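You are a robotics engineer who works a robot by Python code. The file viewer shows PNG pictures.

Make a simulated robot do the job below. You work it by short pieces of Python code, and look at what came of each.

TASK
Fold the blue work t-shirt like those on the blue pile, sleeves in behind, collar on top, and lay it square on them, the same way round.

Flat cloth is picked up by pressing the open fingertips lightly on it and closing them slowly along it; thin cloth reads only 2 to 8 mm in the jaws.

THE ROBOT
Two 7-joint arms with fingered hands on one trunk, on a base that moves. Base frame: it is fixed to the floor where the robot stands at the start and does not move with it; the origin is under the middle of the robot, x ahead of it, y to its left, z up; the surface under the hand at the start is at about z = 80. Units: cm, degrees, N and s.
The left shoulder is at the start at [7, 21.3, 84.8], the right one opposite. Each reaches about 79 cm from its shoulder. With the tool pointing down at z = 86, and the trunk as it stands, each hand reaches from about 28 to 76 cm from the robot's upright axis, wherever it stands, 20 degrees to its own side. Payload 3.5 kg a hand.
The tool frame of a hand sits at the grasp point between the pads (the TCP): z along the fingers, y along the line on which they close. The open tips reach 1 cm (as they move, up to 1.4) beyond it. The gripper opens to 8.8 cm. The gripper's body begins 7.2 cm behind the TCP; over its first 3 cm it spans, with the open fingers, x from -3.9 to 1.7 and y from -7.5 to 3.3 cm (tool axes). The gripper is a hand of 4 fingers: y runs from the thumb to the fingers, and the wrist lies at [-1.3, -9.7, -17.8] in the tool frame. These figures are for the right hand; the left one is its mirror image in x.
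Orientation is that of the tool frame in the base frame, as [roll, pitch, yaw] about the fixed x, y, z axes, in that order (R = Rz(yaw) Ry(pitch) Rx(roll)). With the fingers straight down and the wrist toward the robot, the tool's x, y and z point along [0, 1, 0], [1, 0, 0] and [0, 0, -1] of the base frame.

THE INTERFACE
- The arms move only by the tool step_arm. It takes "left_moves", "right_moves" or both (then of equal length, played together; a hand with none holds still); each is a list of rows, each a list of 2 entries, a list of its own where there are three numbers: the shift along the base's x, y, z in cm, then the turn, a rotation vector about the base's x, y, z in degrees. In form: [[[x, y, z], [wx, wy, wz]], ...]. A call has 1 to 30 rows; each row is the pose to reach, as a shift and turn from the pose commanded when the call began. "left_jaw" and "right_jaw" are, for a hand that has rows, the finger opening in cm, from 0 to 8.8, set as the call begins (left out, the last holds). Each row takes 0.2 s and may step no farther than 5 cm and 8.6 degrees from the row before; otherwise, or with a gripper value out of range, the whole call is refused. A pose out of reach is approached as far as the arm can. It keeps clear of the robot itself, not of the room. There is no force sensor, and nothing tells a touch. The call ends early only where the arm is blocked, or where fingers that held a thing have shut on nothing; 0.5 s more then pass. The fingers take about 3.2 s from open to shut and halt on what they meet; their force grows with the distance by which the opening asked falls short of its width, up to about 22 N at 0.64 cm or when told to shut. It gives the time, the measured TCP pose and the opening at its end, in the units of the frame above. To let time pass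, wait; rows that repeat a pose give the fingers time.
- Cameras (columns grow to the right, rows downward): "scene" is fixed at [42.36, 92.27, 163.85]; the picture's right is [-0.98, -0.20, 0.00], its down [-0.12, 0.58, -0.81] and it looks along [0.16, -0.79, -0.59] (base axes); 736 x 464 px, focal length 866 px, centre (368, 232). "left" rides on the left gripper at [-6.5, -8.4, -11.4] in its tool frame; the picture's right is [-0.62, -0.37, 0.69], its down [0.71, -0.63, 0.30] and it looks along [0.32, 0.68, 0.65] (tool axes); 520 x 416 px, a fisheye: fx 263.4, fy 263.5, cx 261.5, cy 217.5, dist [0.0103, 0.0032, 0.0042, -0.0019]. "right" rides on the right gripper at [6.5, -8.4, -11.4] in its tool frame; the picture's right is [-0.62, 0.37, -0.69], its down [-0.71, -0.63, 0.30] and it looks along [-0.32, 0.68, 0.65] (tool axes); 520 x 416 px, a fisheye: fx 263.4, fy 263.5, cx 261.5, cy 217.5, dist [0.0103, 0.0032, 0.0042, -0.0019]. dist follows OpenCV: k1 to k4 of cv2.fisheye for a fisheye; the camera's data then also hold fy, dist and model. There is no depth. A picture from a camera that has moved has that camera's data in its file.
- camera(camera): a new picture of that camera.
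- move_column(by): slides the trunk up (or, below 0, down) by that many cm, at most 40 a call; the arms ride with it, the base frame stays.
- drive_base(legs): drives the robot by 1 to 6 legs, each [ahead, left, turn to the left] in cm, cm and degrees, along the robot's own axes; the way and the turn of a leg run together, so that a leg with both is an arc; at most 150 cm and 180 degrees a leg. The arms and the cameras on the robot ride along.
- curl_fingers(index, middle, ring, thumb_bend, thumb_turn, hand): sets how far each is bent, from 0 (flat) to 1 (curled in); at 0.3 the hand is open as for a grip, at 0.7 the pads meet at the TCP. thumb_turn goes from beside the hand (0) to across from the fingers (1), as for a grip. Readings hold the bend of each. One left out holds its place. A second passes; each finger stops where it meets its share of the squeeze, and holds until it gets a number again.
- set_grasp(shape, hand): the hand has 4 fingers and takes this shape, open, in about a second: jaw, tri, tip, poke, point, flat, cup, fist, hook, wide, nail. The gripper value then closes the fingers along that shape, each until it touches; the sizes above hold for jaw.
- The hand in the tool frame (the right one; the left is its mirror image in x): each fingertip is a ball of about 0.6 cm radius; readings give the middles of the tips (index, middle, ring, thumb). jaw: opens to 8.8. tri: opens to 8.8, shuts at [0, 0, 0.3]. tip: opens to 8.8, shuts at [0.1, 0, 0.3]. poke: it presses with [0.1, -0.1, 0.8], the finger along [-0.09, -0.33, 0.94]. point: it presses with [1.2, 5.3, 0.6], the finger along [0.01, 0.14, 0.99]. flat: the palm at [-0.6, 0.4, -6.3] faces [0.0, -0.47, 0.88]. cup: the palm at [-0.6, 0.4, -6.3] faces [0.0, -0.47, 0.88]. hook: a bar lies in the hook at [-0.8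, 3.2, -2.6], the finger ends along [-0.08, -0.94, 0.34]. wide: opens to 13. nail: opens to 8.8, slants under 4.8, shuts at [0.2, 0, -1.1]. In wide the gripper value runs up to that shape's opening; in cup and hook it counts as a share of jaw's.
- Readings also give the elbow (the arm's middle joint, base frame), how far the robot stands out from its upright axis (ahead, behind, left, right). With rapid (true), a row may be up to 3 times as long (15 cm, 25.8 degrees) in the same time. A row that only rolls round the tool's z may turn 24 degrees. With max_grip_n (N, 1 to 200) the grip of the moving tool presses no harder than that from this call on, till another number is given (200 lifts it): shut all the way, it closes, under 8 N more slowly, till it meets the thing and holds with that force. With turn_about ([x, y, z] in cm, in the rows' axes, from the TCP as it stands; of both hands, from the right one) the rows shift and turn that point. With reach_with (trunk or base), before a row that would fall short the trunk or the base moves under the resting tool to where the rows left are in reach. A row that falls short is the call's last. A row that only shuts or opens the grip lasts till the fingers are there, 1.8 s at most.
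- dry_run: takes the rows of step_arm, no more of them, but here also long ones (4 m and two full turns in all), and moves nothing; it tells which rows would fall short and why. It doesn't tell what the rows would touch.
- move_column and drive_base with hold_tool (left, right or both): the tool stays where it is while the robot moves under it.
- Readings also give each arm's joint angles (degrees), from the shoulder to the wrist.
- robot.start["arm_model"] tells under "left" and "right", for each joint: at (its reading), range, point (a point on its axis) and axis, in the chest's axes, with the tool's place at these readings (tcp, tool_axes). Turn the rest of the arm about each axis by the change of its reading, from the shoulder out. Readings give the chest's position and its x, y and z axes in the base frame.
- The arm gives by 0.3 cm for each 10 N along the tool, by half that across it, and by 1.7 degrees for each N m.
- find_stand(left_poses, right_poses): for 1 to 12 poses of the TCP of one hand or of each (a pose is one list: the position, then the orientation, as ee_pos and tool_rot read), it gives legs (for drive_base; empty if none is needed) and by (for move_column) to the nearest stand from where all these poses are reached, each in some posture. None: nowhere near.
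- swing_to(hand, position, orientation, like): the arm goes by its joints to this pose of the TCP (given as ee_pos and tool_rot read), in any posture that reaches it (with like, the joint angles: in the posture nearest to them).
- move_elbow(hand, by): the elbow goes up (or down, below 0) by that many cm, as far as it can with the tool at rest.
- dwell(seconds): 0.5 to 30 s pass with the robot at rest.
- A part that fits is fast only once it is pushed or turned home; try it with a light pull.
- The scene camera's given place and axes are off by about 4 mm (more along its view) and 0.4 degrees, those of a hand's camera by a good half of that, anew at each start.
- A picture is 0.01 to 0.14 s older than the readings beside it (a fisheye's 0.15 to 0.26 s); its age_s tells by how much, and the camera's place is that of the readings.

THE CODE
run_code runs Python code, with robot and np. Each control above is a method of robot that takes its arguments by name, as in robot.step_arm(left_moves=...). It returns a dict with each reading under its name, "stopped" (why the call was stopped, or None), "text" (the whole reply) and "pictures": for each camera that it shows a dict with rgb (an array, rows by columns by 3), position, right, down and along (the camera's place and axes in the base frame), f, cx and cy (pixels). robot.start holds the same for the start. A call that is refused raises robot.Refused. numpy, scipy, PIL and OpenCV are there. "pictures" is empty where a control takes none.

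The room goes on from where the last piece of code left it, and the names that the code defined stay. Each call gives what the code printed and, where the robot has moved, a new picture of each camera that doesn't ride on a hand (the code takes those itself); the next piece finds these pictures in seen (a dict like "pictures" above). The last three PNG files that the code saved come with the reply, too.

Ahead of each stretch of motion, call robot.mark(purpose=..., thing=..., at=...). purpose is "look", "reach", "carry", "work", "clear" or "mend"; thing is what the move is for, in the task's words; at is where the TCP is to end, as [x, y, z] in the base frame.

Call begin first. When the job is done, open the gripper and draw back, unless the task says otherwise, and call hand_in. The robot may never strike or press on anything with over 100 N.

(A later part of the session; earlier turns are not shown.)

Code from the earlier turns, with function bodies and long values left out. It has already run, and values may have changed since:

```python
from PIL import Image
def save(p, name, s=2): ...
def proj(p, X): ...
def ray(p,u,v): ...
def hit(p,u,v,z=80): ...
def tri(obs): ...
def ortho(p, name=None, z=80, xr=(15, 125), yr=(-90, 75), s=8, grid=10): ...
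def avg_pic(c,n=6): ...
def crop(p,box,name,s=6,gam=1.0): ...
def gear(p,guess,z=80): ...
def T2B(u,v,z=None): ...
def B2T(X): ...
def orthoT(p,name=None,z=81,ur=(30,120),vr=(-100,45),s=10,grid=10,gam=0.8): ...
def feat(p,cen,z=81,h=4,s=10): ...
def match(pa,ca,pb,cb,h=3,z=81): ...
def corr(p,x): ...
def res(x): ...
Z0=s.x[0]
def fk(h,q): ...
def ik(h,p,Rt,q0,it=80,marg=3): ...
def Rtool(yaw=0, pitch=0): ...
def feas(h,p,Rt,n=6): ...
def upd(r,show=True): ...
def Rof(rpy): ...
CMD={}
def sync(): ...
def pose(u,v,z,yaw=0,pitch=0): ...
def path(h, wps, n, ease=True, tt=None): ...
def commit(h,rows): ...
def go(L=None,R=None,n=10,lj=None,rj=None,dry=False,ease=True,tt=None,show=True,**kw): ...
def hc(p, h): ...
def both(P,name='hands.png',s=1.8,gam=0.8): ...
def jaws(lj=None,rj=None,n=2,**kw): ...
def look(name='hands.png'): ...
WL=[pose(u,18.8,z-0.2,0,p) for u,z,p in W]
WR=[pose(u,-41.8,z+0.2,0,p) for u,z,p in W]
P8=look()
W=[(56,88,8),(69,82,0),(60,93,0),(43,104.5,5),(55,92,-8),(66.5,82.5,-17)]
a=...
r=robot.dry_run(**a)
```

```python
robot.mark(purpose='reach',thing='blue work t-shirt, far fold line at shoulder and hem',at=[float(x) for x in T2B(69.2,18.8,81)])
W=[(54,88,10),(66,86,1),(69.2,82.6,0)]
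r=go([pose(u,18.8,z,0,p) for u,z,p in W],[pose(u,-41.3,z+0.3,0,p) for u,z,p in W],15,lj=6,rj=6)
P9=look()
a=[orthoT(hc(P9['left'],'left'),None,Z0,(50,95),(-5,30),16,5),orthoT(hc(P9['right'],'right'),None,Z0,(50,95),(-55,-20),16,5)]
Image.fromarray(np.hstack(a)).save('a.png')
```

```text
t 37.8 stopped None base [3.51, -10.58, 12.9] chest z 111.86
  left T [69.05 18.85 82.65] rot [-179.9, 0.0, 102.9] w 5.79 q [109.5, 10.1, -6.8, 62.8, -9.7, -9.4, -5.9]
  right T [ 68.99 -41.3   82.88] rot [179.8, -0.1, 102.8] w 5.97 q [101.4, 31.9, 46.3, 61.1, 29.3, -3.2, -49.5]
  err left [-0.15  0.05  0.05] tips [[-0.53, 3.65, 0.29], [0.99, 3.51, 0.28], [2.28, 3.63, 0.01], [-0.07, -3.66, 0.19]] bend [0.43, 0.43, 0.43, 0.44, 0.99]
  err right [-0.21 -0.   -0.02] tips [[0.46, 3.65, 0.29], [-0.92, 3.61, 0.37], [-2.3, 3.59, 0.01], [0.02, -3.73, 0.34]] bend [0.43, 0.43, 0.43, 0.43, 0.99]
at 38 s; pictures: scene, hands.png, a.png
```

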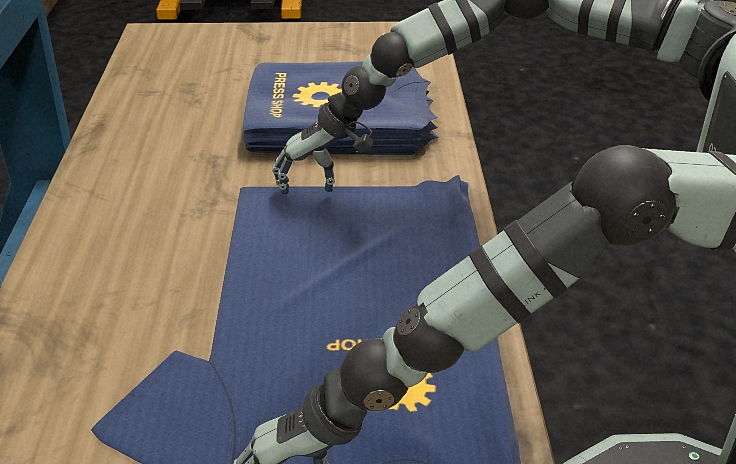

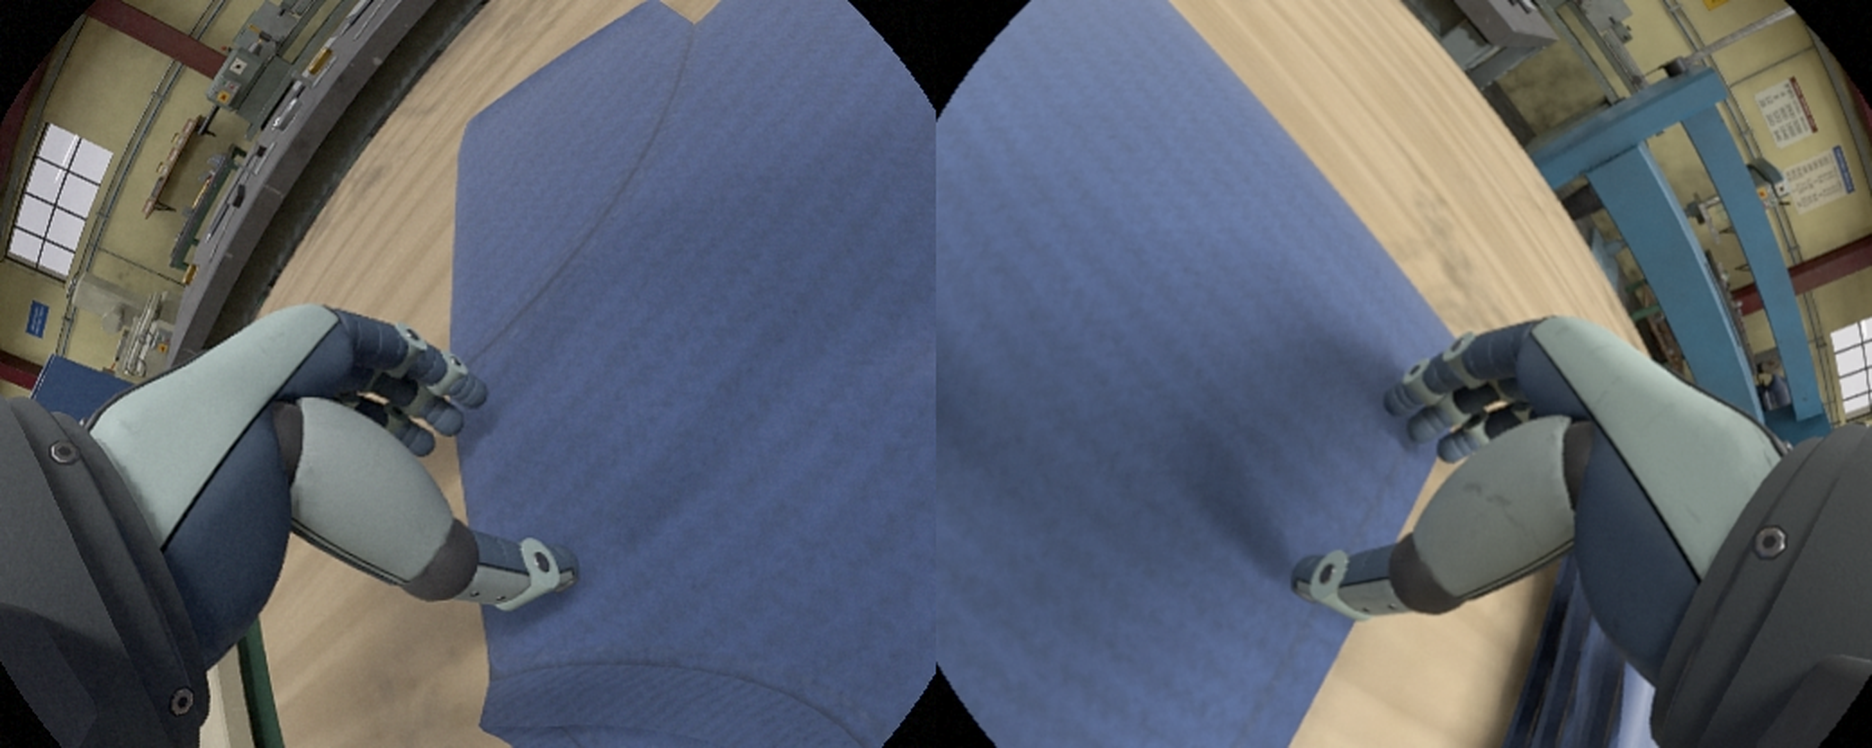

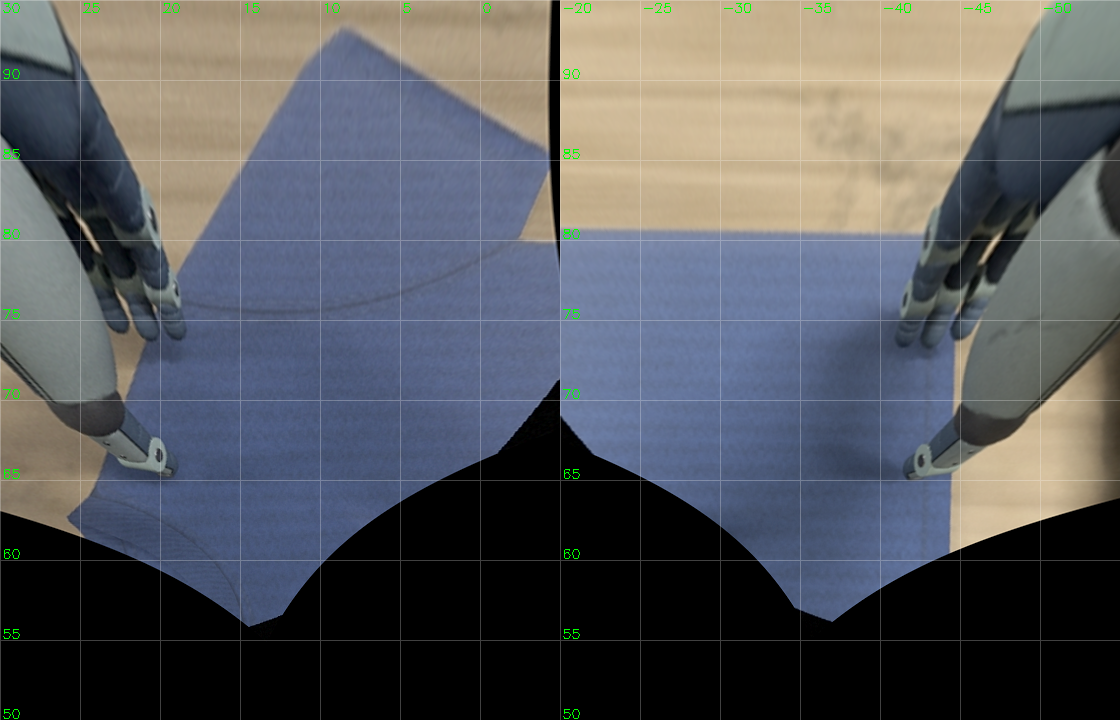

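```python
r=go([pose(69.2,18.3,80.85)],[pose(69.3,-41.2,81.2)],4)
eL=r['left_ee_pos'][2]-CMD['left'][0][2]; eR=r['right_ee_pos'][2]-CMD['right'][0][2]
if 0.17<eL<0.6 and 0.17<eR<0.6:
    robot.mark(purpose='work',thing='blue work t-shirt, pinch the far fold line',at=[float(x) for x in T2B(69.2,18.3,81)])
    r=jaws(0,0,3)
P10=look()
```

```text
t 39.0 stopped None base [3.51, -10.58, 12.9] chest z 111.84
  left T [69.11 18.38 80.99] rot [179.9, 0.0, 102.9] w 5.79 q [106.7, 9.7, -6.2, 61.0, -9.3, -8.4, -5.5]
  right T [ 69.25 -41.23  81.56] rot [179.3, -0.1, 102.8] w 5.94 q [99.1, 31.0, 46.1, 59.1, 27.4, -2.9, -49.4]
  err left [-0.09  0.08  0.14] tips [[-0.53, 3.65, 0.29], [0.99, 3.51, 0.28], [2.28, 3.63, 0.01], [0.0, -3.63, 0.25]] bend [0.43, 0.43, 0.43, 0.44, 0.99]
  err right [-0.05 -0.03  0.36] tips [[0.46, 3.65, 0.29], [-0.91, 3.45, 0.27], [-2.3, 3.59, 0.01], [0.07, -3.67, 0.2]] bend [0.43, 0.43, 0.43, 0.43, 0.99]
at 39 s; pictures: scene, hands.png
```

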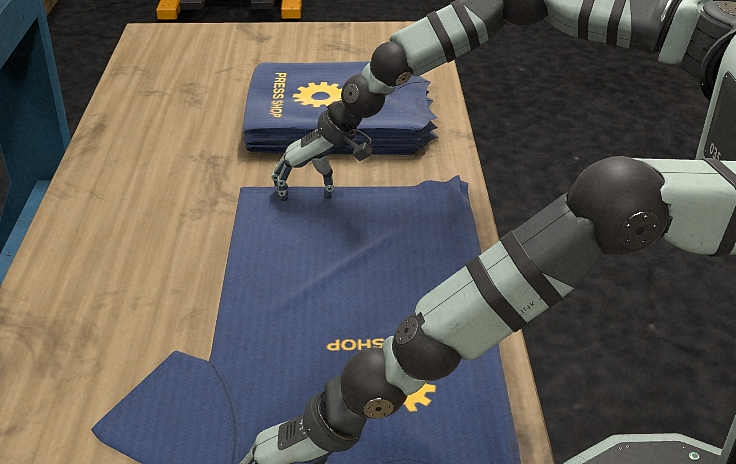

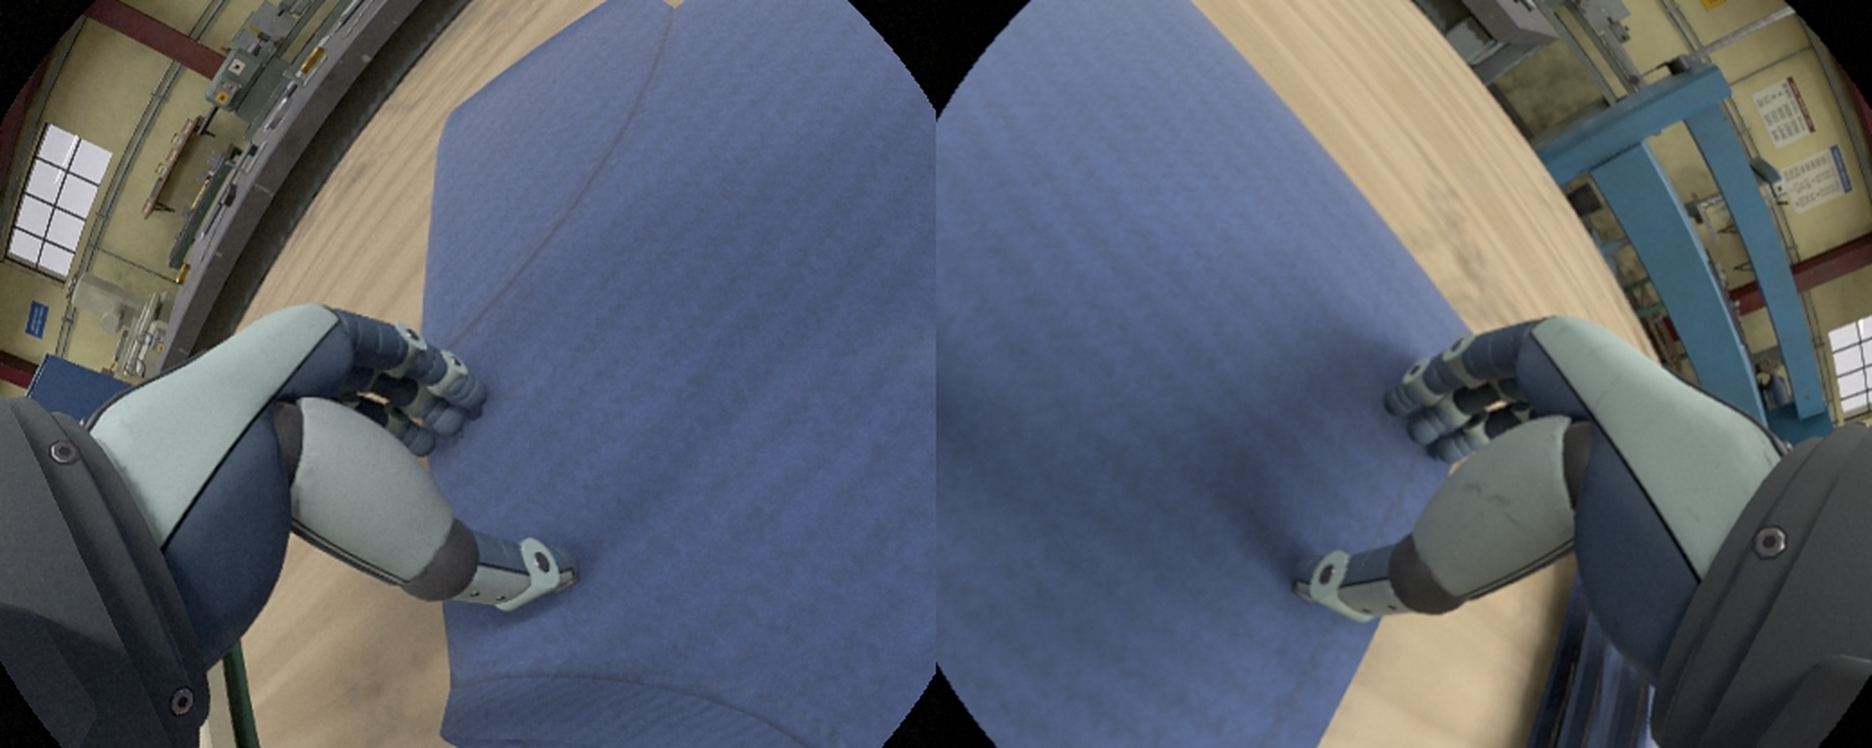

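```python
robot.mark(purpose='work',thing='blue work t-shirt, pinch the far fold line',at=[float(x) for x in T2B(66.6,18.3,81)])
r=go([pose(69.0,18.3,80.72),pose(66.6,18.3,80.75)],[pose(69.1,-41.2,81.2),pose(66.7,-41.2,81.25)],11,lj=0,rj=0,ease=False,tt=[0,1/11,1])
if max(r['left_gripper_width'],r['right_gripper_width'])>0.3: r=jaws(0,0,1)
P11=look()
```

```text
t 41.7 stopped None base [3.51, -10.58, 12.9] chest z 111.8
  left T [66.56 18.29 81.1 ] rot [179.8, 0.1, 102.9] w 0.0 q [111.5, 9.6, -7.2, 71.5, -9.6, -2.5, -6.8]
  right T [ 66.71 -41.08  81.63] rot [179.4, -0.3, 102.8] w 0.45 q [101.3, 36.6, 48.4, 69.5, 29.4, 3.2, -50.1]
  err left [-0.04 -0.01  0.35] tips [[-0.61, 0.37, 0.38], [1.05, 0.49, 0.37], [2.46, 0.25, 0.01], [0.13, -1.33, 0.46]] bend [0.68, 0.7, 0.71, 0.68, 1.0]
  err right [0.01 0.12 0.38] tips [[0.7, 0.84, 0.43], [-0.95, 0.77, 0.42], [-2.4, -0.01, 0.08], [-0.04, -1.15, 0.25]] bend [0.67, 0.69, 0.71, 0.66, 1.0]
   
t 42.5 stopped None base [3.5, -10.58, 12.9] chest z 111.79
  left T [66.42 18.3  81.13] rot [179.9, 0.0, 102.9] w 0.0 q [111.4, 9.6, -7.2, 71.5, -9.6, -2.7, -6.8]
  right T [ 66.57 -41.09  81.67] rot [179.5, -0.2, 102.8] w 0.0 q [101.4, 36.6, 48.3, 69.5, 29.6, 3.0, -50.1]
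  err left [-0.18 -0.    0.38] tips [[-0.56, 0.17, 0.29], [1.14, 0.3, 0.34], [2.41, -0.04, 0.2], [0.08, -1.24, 0.46]] bend [0.69, 0.71, 0.71, 0.69, 1.0]
  err right [-0.13  0.11  0.42] tips [[0.56, 0.2, 0.46], [-1.0, 0.36, 0.41], [-2.33, -0.1, 0.01], [0.01, -1.05, 0.3]] bend [0.7, 0.71, 0.72, 0.7, 1.0]
at 43 s; pictures: scene, hands.png
```

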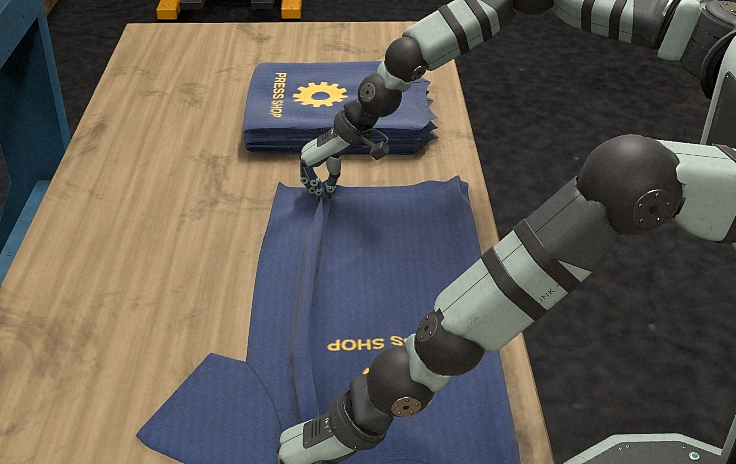

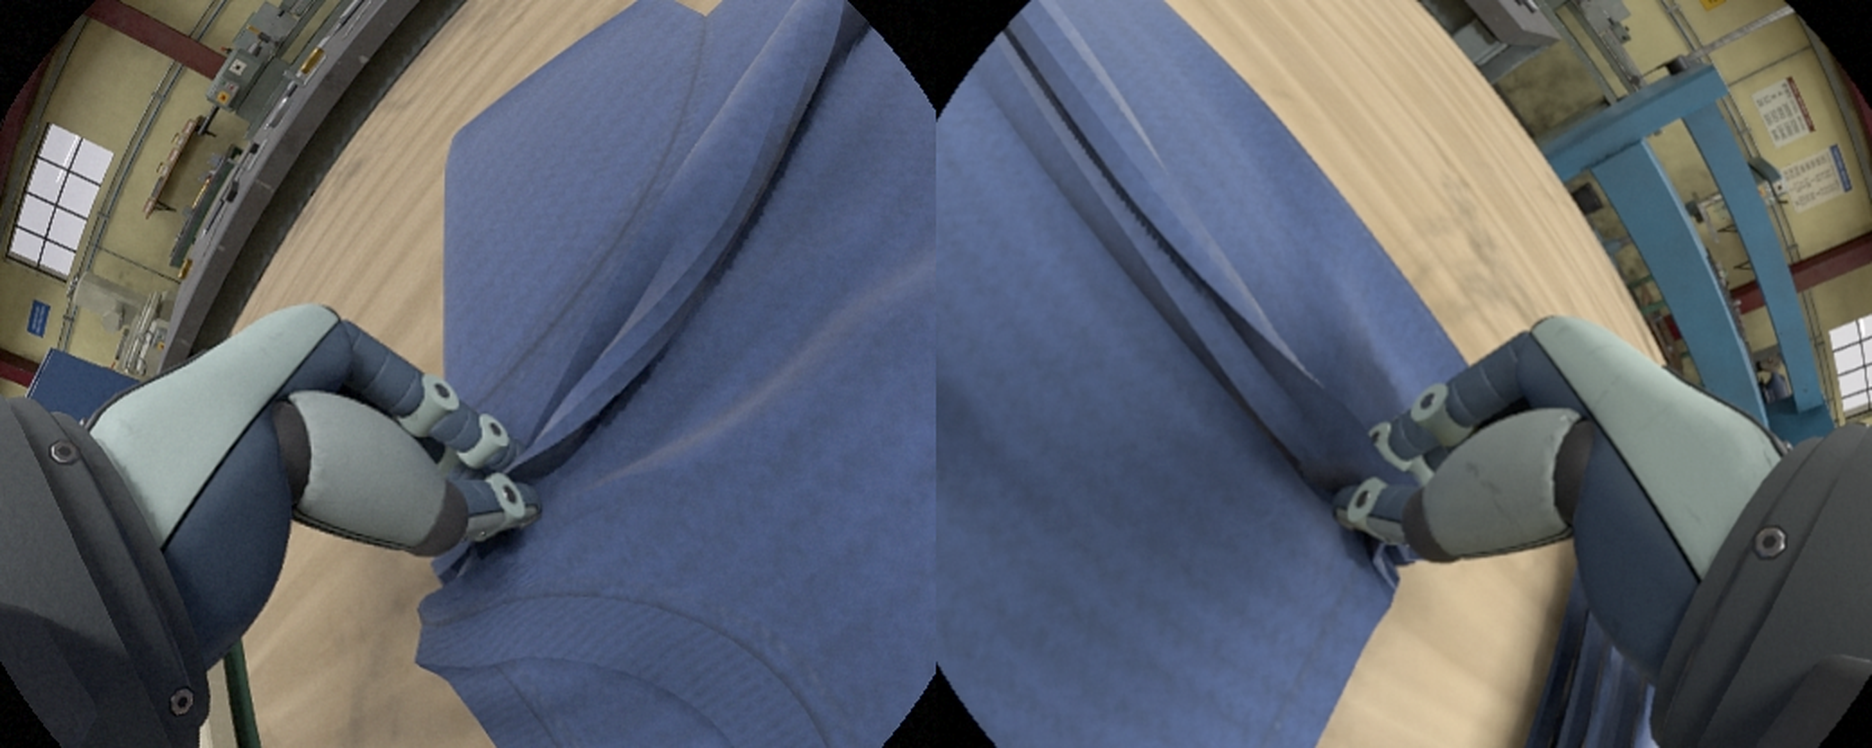

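```python
W=[(65,84.3,0),(62.3,88.2,0),(57.5,93.2,0),(51,99.2,0),(44.8,104,0)]
WL=[pose(u,18.3+0.3*(z-81)/23,z-0.2,0,p) for u,z,p in W]; WR=[pose(u,-41.2-0.3*(z-81)/23,z+0.2,0,p) for u,z,p in W]
r=go(WL,WR,24,dry=True)
if 'every row is in reach' in r['text']:
    robot.mark(purpose='work',thing='blue work t-shirt, lift the far fold line so the side hangs',at=[float(x) for x in T2B(44.8,18.6,103.8)])
    r=go(WL,WR,24)
    P12=look(); save(P12['scene'],'scene.png')
```

```text
every row is in reach
left fingertips at the last pose, as now bent (base frame): [[39.7, 27.6, 103.5], [39.5, 29.2, 103.5], [38.9, 30.4, 103.8], [38.2, 27.9, 103.6]]
right fingertips at the last pose, as now bent (base frame): [[52.8, -29.9, 104.0], [53.2, -31.3, 103.9], [53.1, -32.8, 104.3], [51.8, -30.7, 103.9]]
t 48.6 stopped None base [3.51, -10.58, 12.9] chest z 111.89
  left T [ 44.62  18.65 103.81] rot [-180.0, -0.1, 102.7] w 0.0 q [169.8, -4.9, -30.9, 129.6, -25.6, -7.9, -15.4]
  right T [ 44.6  -41.46 104.3 ] rot [-179.9, -0.2, 102.9] w 0.0 q [155.1, 66.9, 53.3, 126.8, 75.1, -2.3, -33.2]
  err left [-0.18  0.05  0.01] tips [[-0.64, 0.31, 0.46], [1.14, 0.3, 0.34], [2.41, -0.04, 0.2], [0.08, -1.19, 0.3]] bend [0.69, 0.71, 0.71, 0.68, 1.0]
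  err right [-0.2   0.04  0.1 ] tips [[0.56, 0.2, 0.46], [-0.82, 0.44, 0.4], [-2.33, -0.1, 0.01], [0.03, -0.91, 0.27]] bend [0.7, 0.7, 0.72, 0.7, 1.0]
at 50 s; pictures: scene, hands.png, scene.png
```

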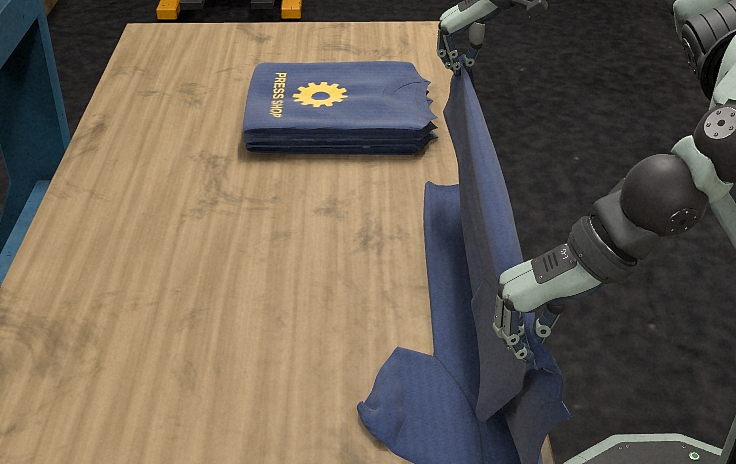

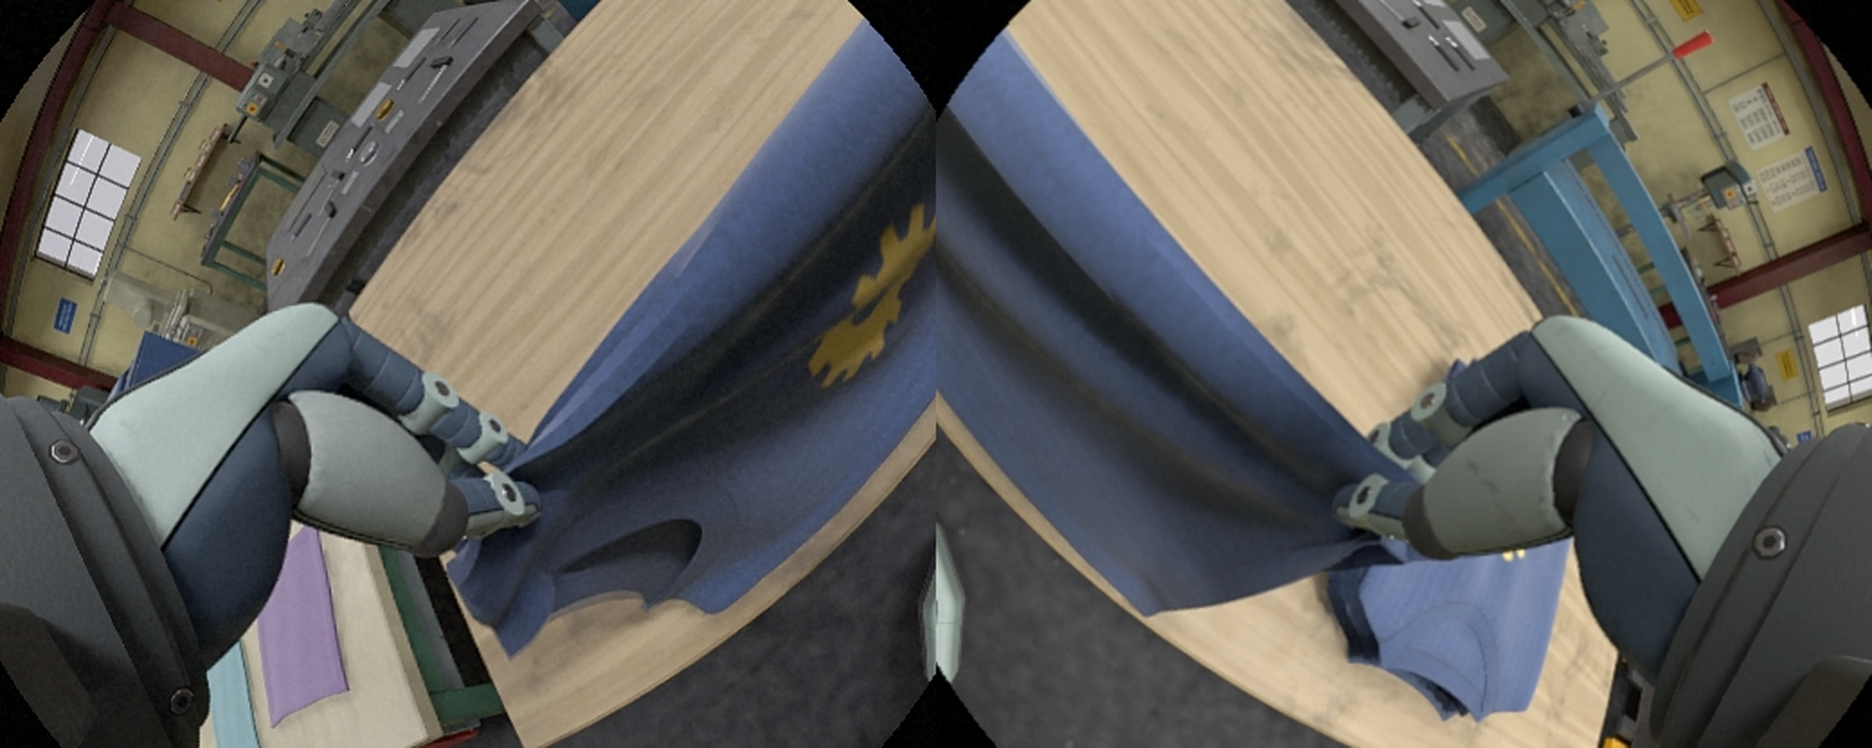

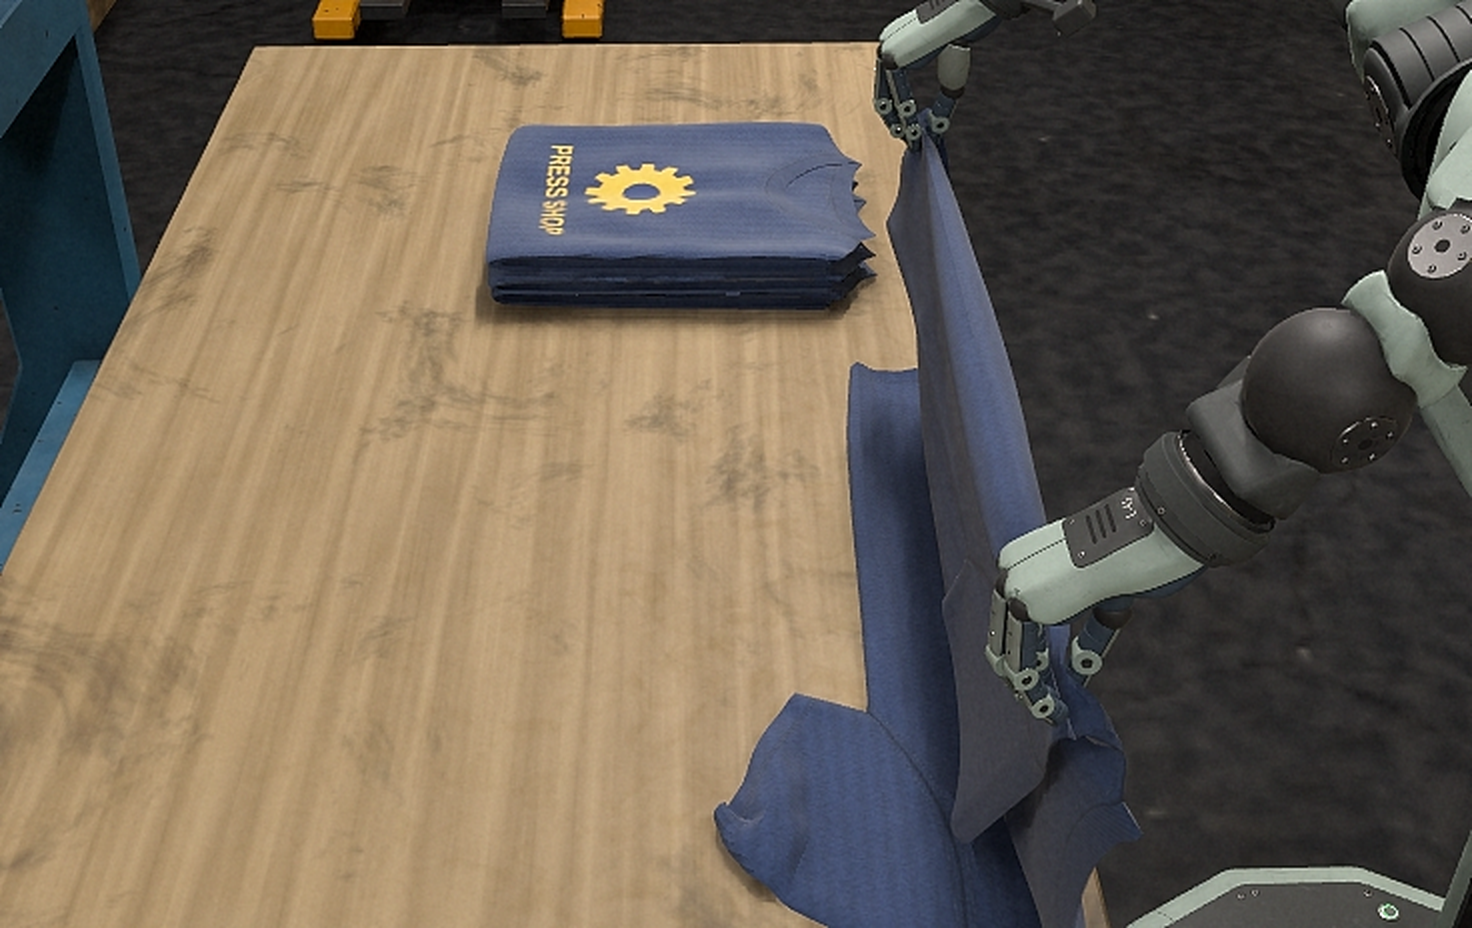

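```python
orthoT(P12['scene'],'o_scene.png',Z0,(30,80),(-60,20),16,5)
a=[orthoT(hc(P12['left'],'left'),None,Z0+0.5,(30,60),(-20,35),16,5,0.6),orthoT(hc(P12['right'],'right'),None,Z0+0.5,(30,60),(-55,0),16,5,0.6)]
Image.fromarray(np.vstack(a)).save('a.png')
for v in (4,6,8,10):
    d=ray(P12['scene'],481,420); p0=B2T(P12['scene']['position']); dd=B2T(d); print(v,p0+dd*(v-p0[1])/dd[1])
```

```text
4 [44.47438505  4.         75.65716791]
6 [44.92428288  6.         77.95512589]
8 [45.37418072  8.         80.25308388]
10 [45.82407855 10.         82.55104186]
at 50 s; pictures: o_scene.png, a.png
```

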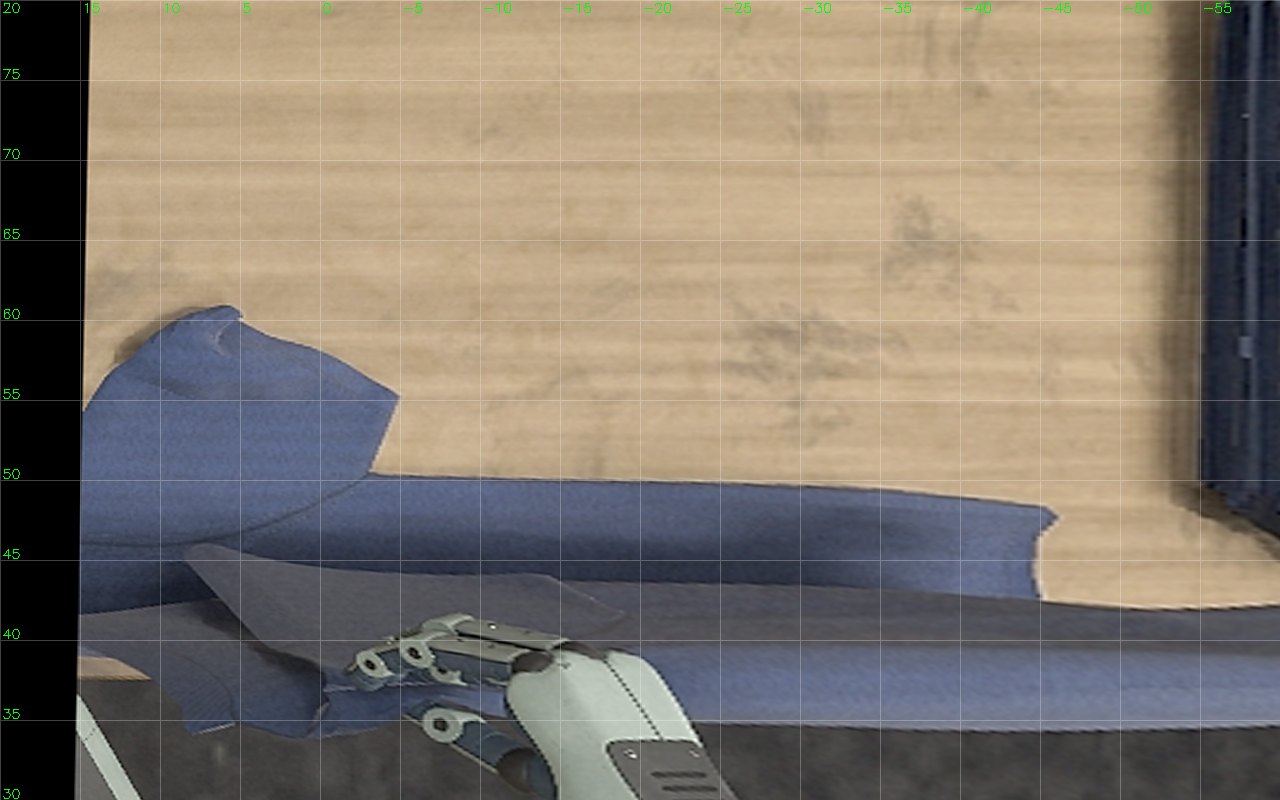

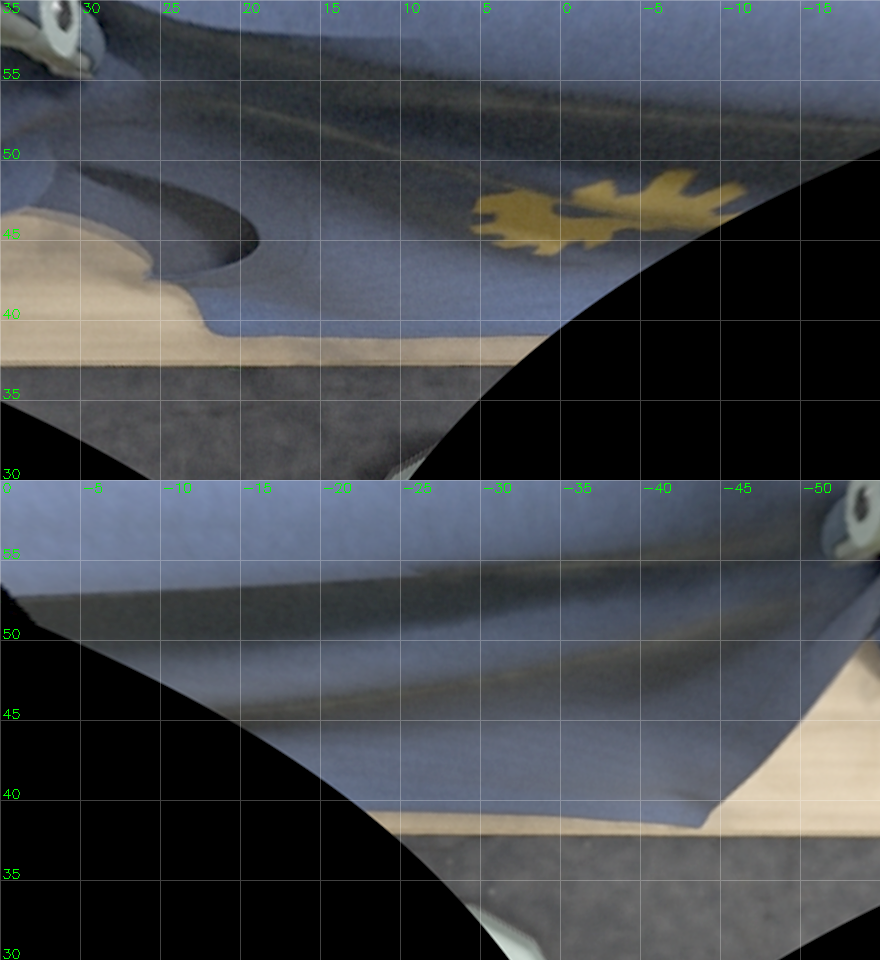

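```python
W=[(47.3,102.3,-1),(52,97.4,-5),(57.5,91,-10),(62,85.5,-15),(65.3,82.5,-18)]
WL=[pose(u,18.6,z-0.2,0,p) for u,z,p in W]; WR=[pose(u,-41.5,z+0.2,0,p) for u,z,p in W]
r=go(WL,WR,24,dry=True)
if 'every row is in reach' in r['text']:
    robot.mark(purpose='work',thing='blue work t-shirt, fold the far side and sleeve in behind',at=[float(x) for x in T2B(65.3,18.6,82.3)])
    r=go(WL,WR,24)
    P13=look(); orthoT(P13['scene'],'o_scene.png',Z0+0.5)
```

```text
every row is in reach
left fingertips at the last pose, as now bent (base frame): [[59.7, 32.0, 81.9], [59.3, 33.7, 81.9], [58.9, 34.9, 82.3], [58.2, 32.4, 82.5]]
right fingertips at the last pose, as now bent (base frame): [[72.6, -25.4, 82.3], [73.1, -26.7, 82.3], [73.1, -28.3, 82.8], [71.8, -26.2, 82.8]]
t 55.6 stopped None base [3.51, -10.58, 12.9] chest z 111.92
  left T [65.14 18.62 82.34] rot [-162.1, -0.1, 102.9] w 0.0 q [107.1, 6.4, -15.3, 54.6, -18.2, -31.7, 4.0]
  right T [ 65.15 -41.47  82.75] rot [-162.2, 0.1, 102.7] w 0.0 q [100.9, 23.4, 42.9, 47.3, 43.9, -24.6, -52.0]
  err left [-0.16  0.02  0.04] tips [[-0.46, 0.21, 0.34], [1.14, 0.3, 0.34], [2.41, -0.04, 0.2], [0.08, -1.22, 0.4]] bend [0.7, 0.71, 0.71, 0.68, 1.0]
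  err right [-0.15  0.03  0.05] tips [[0.56, 0.2, 0.46], [-0.82, 0.44, 0.4], [-2.33, -0.1, 0.01], [0.03, -0.91, 0.27]] bend [0.7, 0.7, 0.72, 0.7, 1.0]
at 56 s; pictures: scene, hands.png, o_scene.png
```

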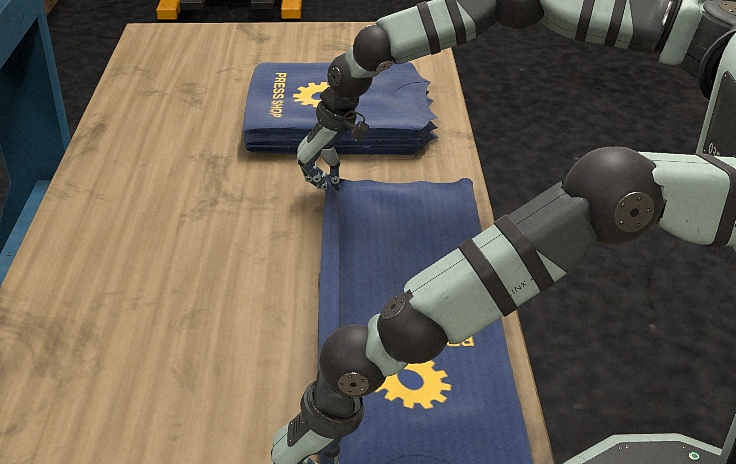

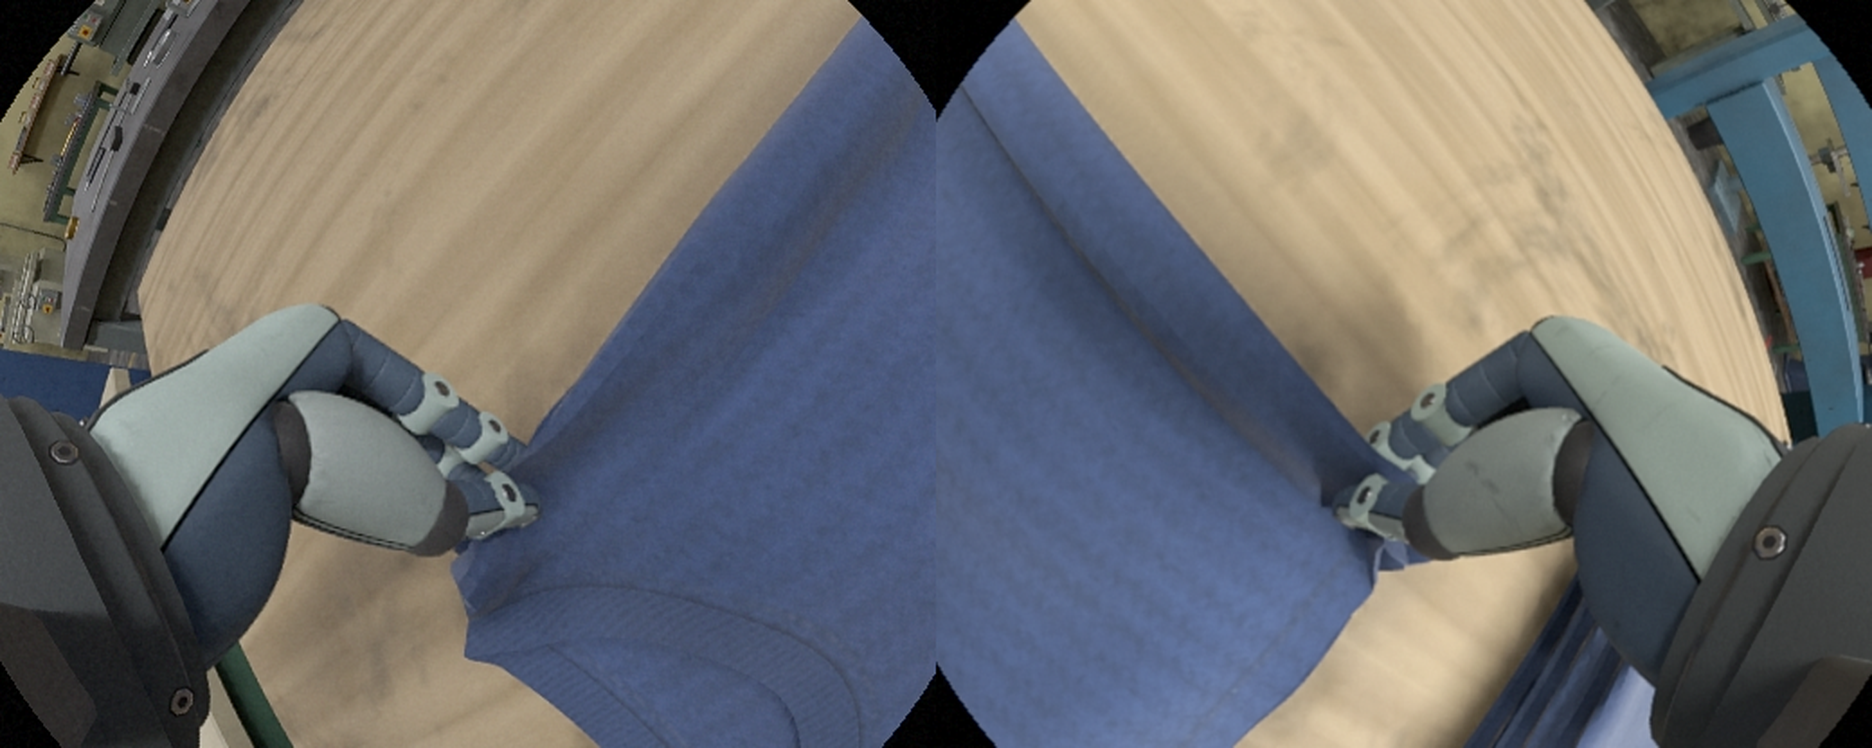

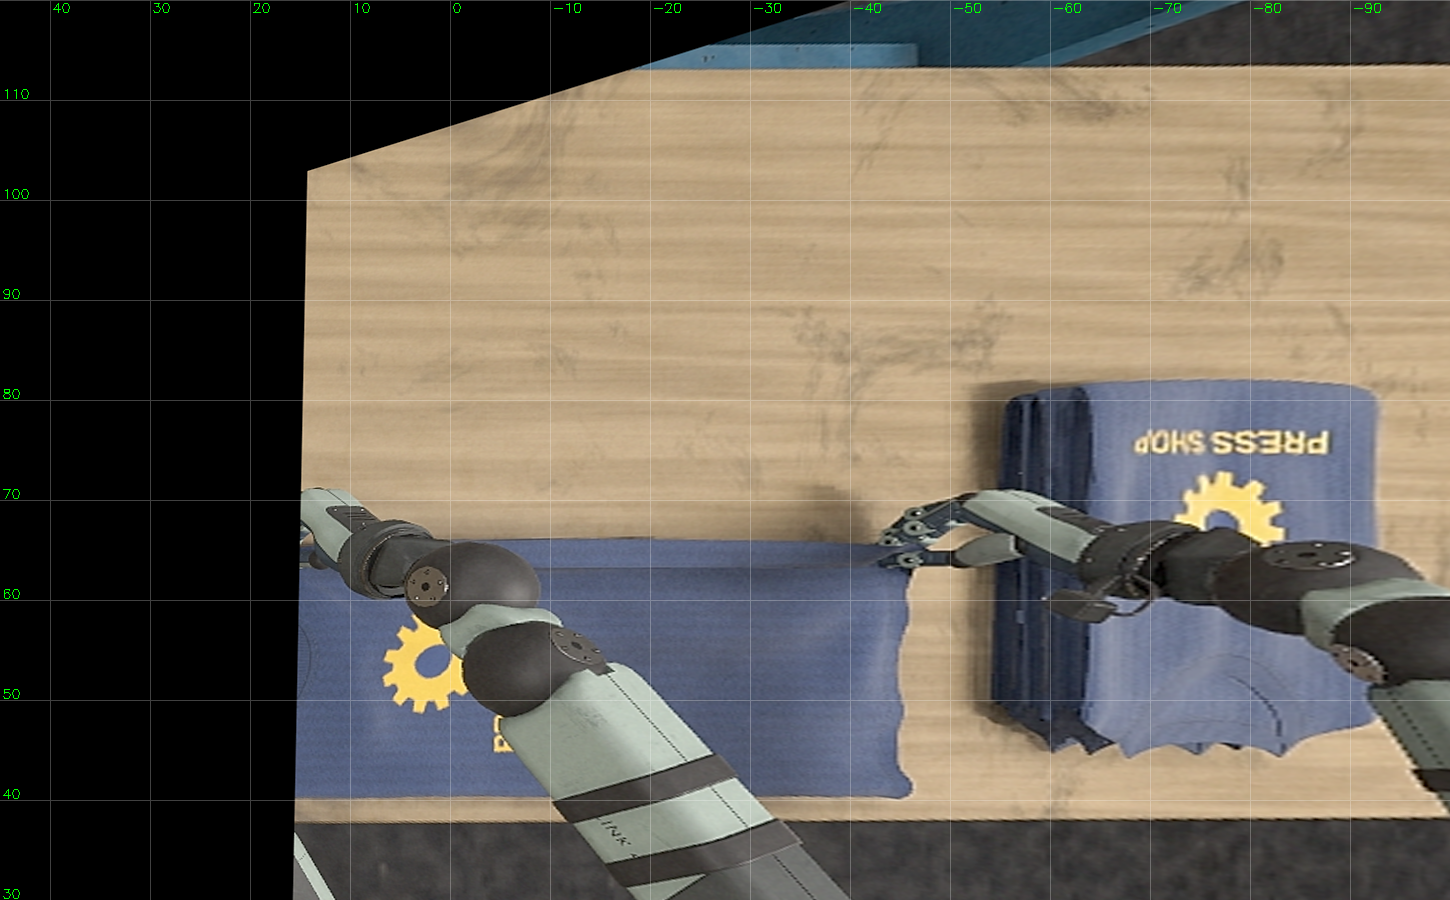

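```python
robot.mark(purpose='clear',thing='blue work t-shirt, let go of the far fold',at=[float(x) for x in T2B(67.5,18.6,88)])
W=[(66.6,82.7,-17),(67.4,83.3,-15),(67.5,88,-6)]
r=go([pose(u,18.6,z-0.2,0,p) for u,z,p in W],[pose(u,-41.5,z+0.2,0,p) for u,z,p in W],11,lj=4,rj=4,tt=[0,0.4,0.65,1],ease=False)
P14=look(); orthoT(P14['scene'],'o_scene.png',Z0+0.5)
```

```text
t 58.3 stopped None base [3.51, -10.58, 12.9] chest z 111.86
  left T [67.36 18.58 87.86] rot [-174.0, 0.1, 102.8] w 4.02 q [116.6, 5.1, -16.7, 65.4, -18.2, -18.9, 2.4]
  right T [ 67.27 -41.56  88.29] rot [-174.0, 0.1, 102.8] w 3.99 q [108.1, 31.8, 49.4, 60.8, 42.4, -10.6, -52.1]
  err left [-0.14 -0.02  0.06] tips [[-0.46, 2.57, 0.33], [0.89, 2.53, 0.27], [2.29, 2.55, -0.02], [0.01, -2.65, 0.17]] bend [0.52, 0.52, 0.52, 0.51, 1.0]
  err right [-0.23 -0.06  0.09] tips [[0.54, 2.6, 0.27], [-0.93, 2.6, 0.31], [-2.39, 2.53, 0.02], [-0.02, -2.74, 0.15]] bend [0.52, 0.52, 0.52, 0.51, 1.0]
at 58 s; pictures: scene, hands.png, o_scene.png
```

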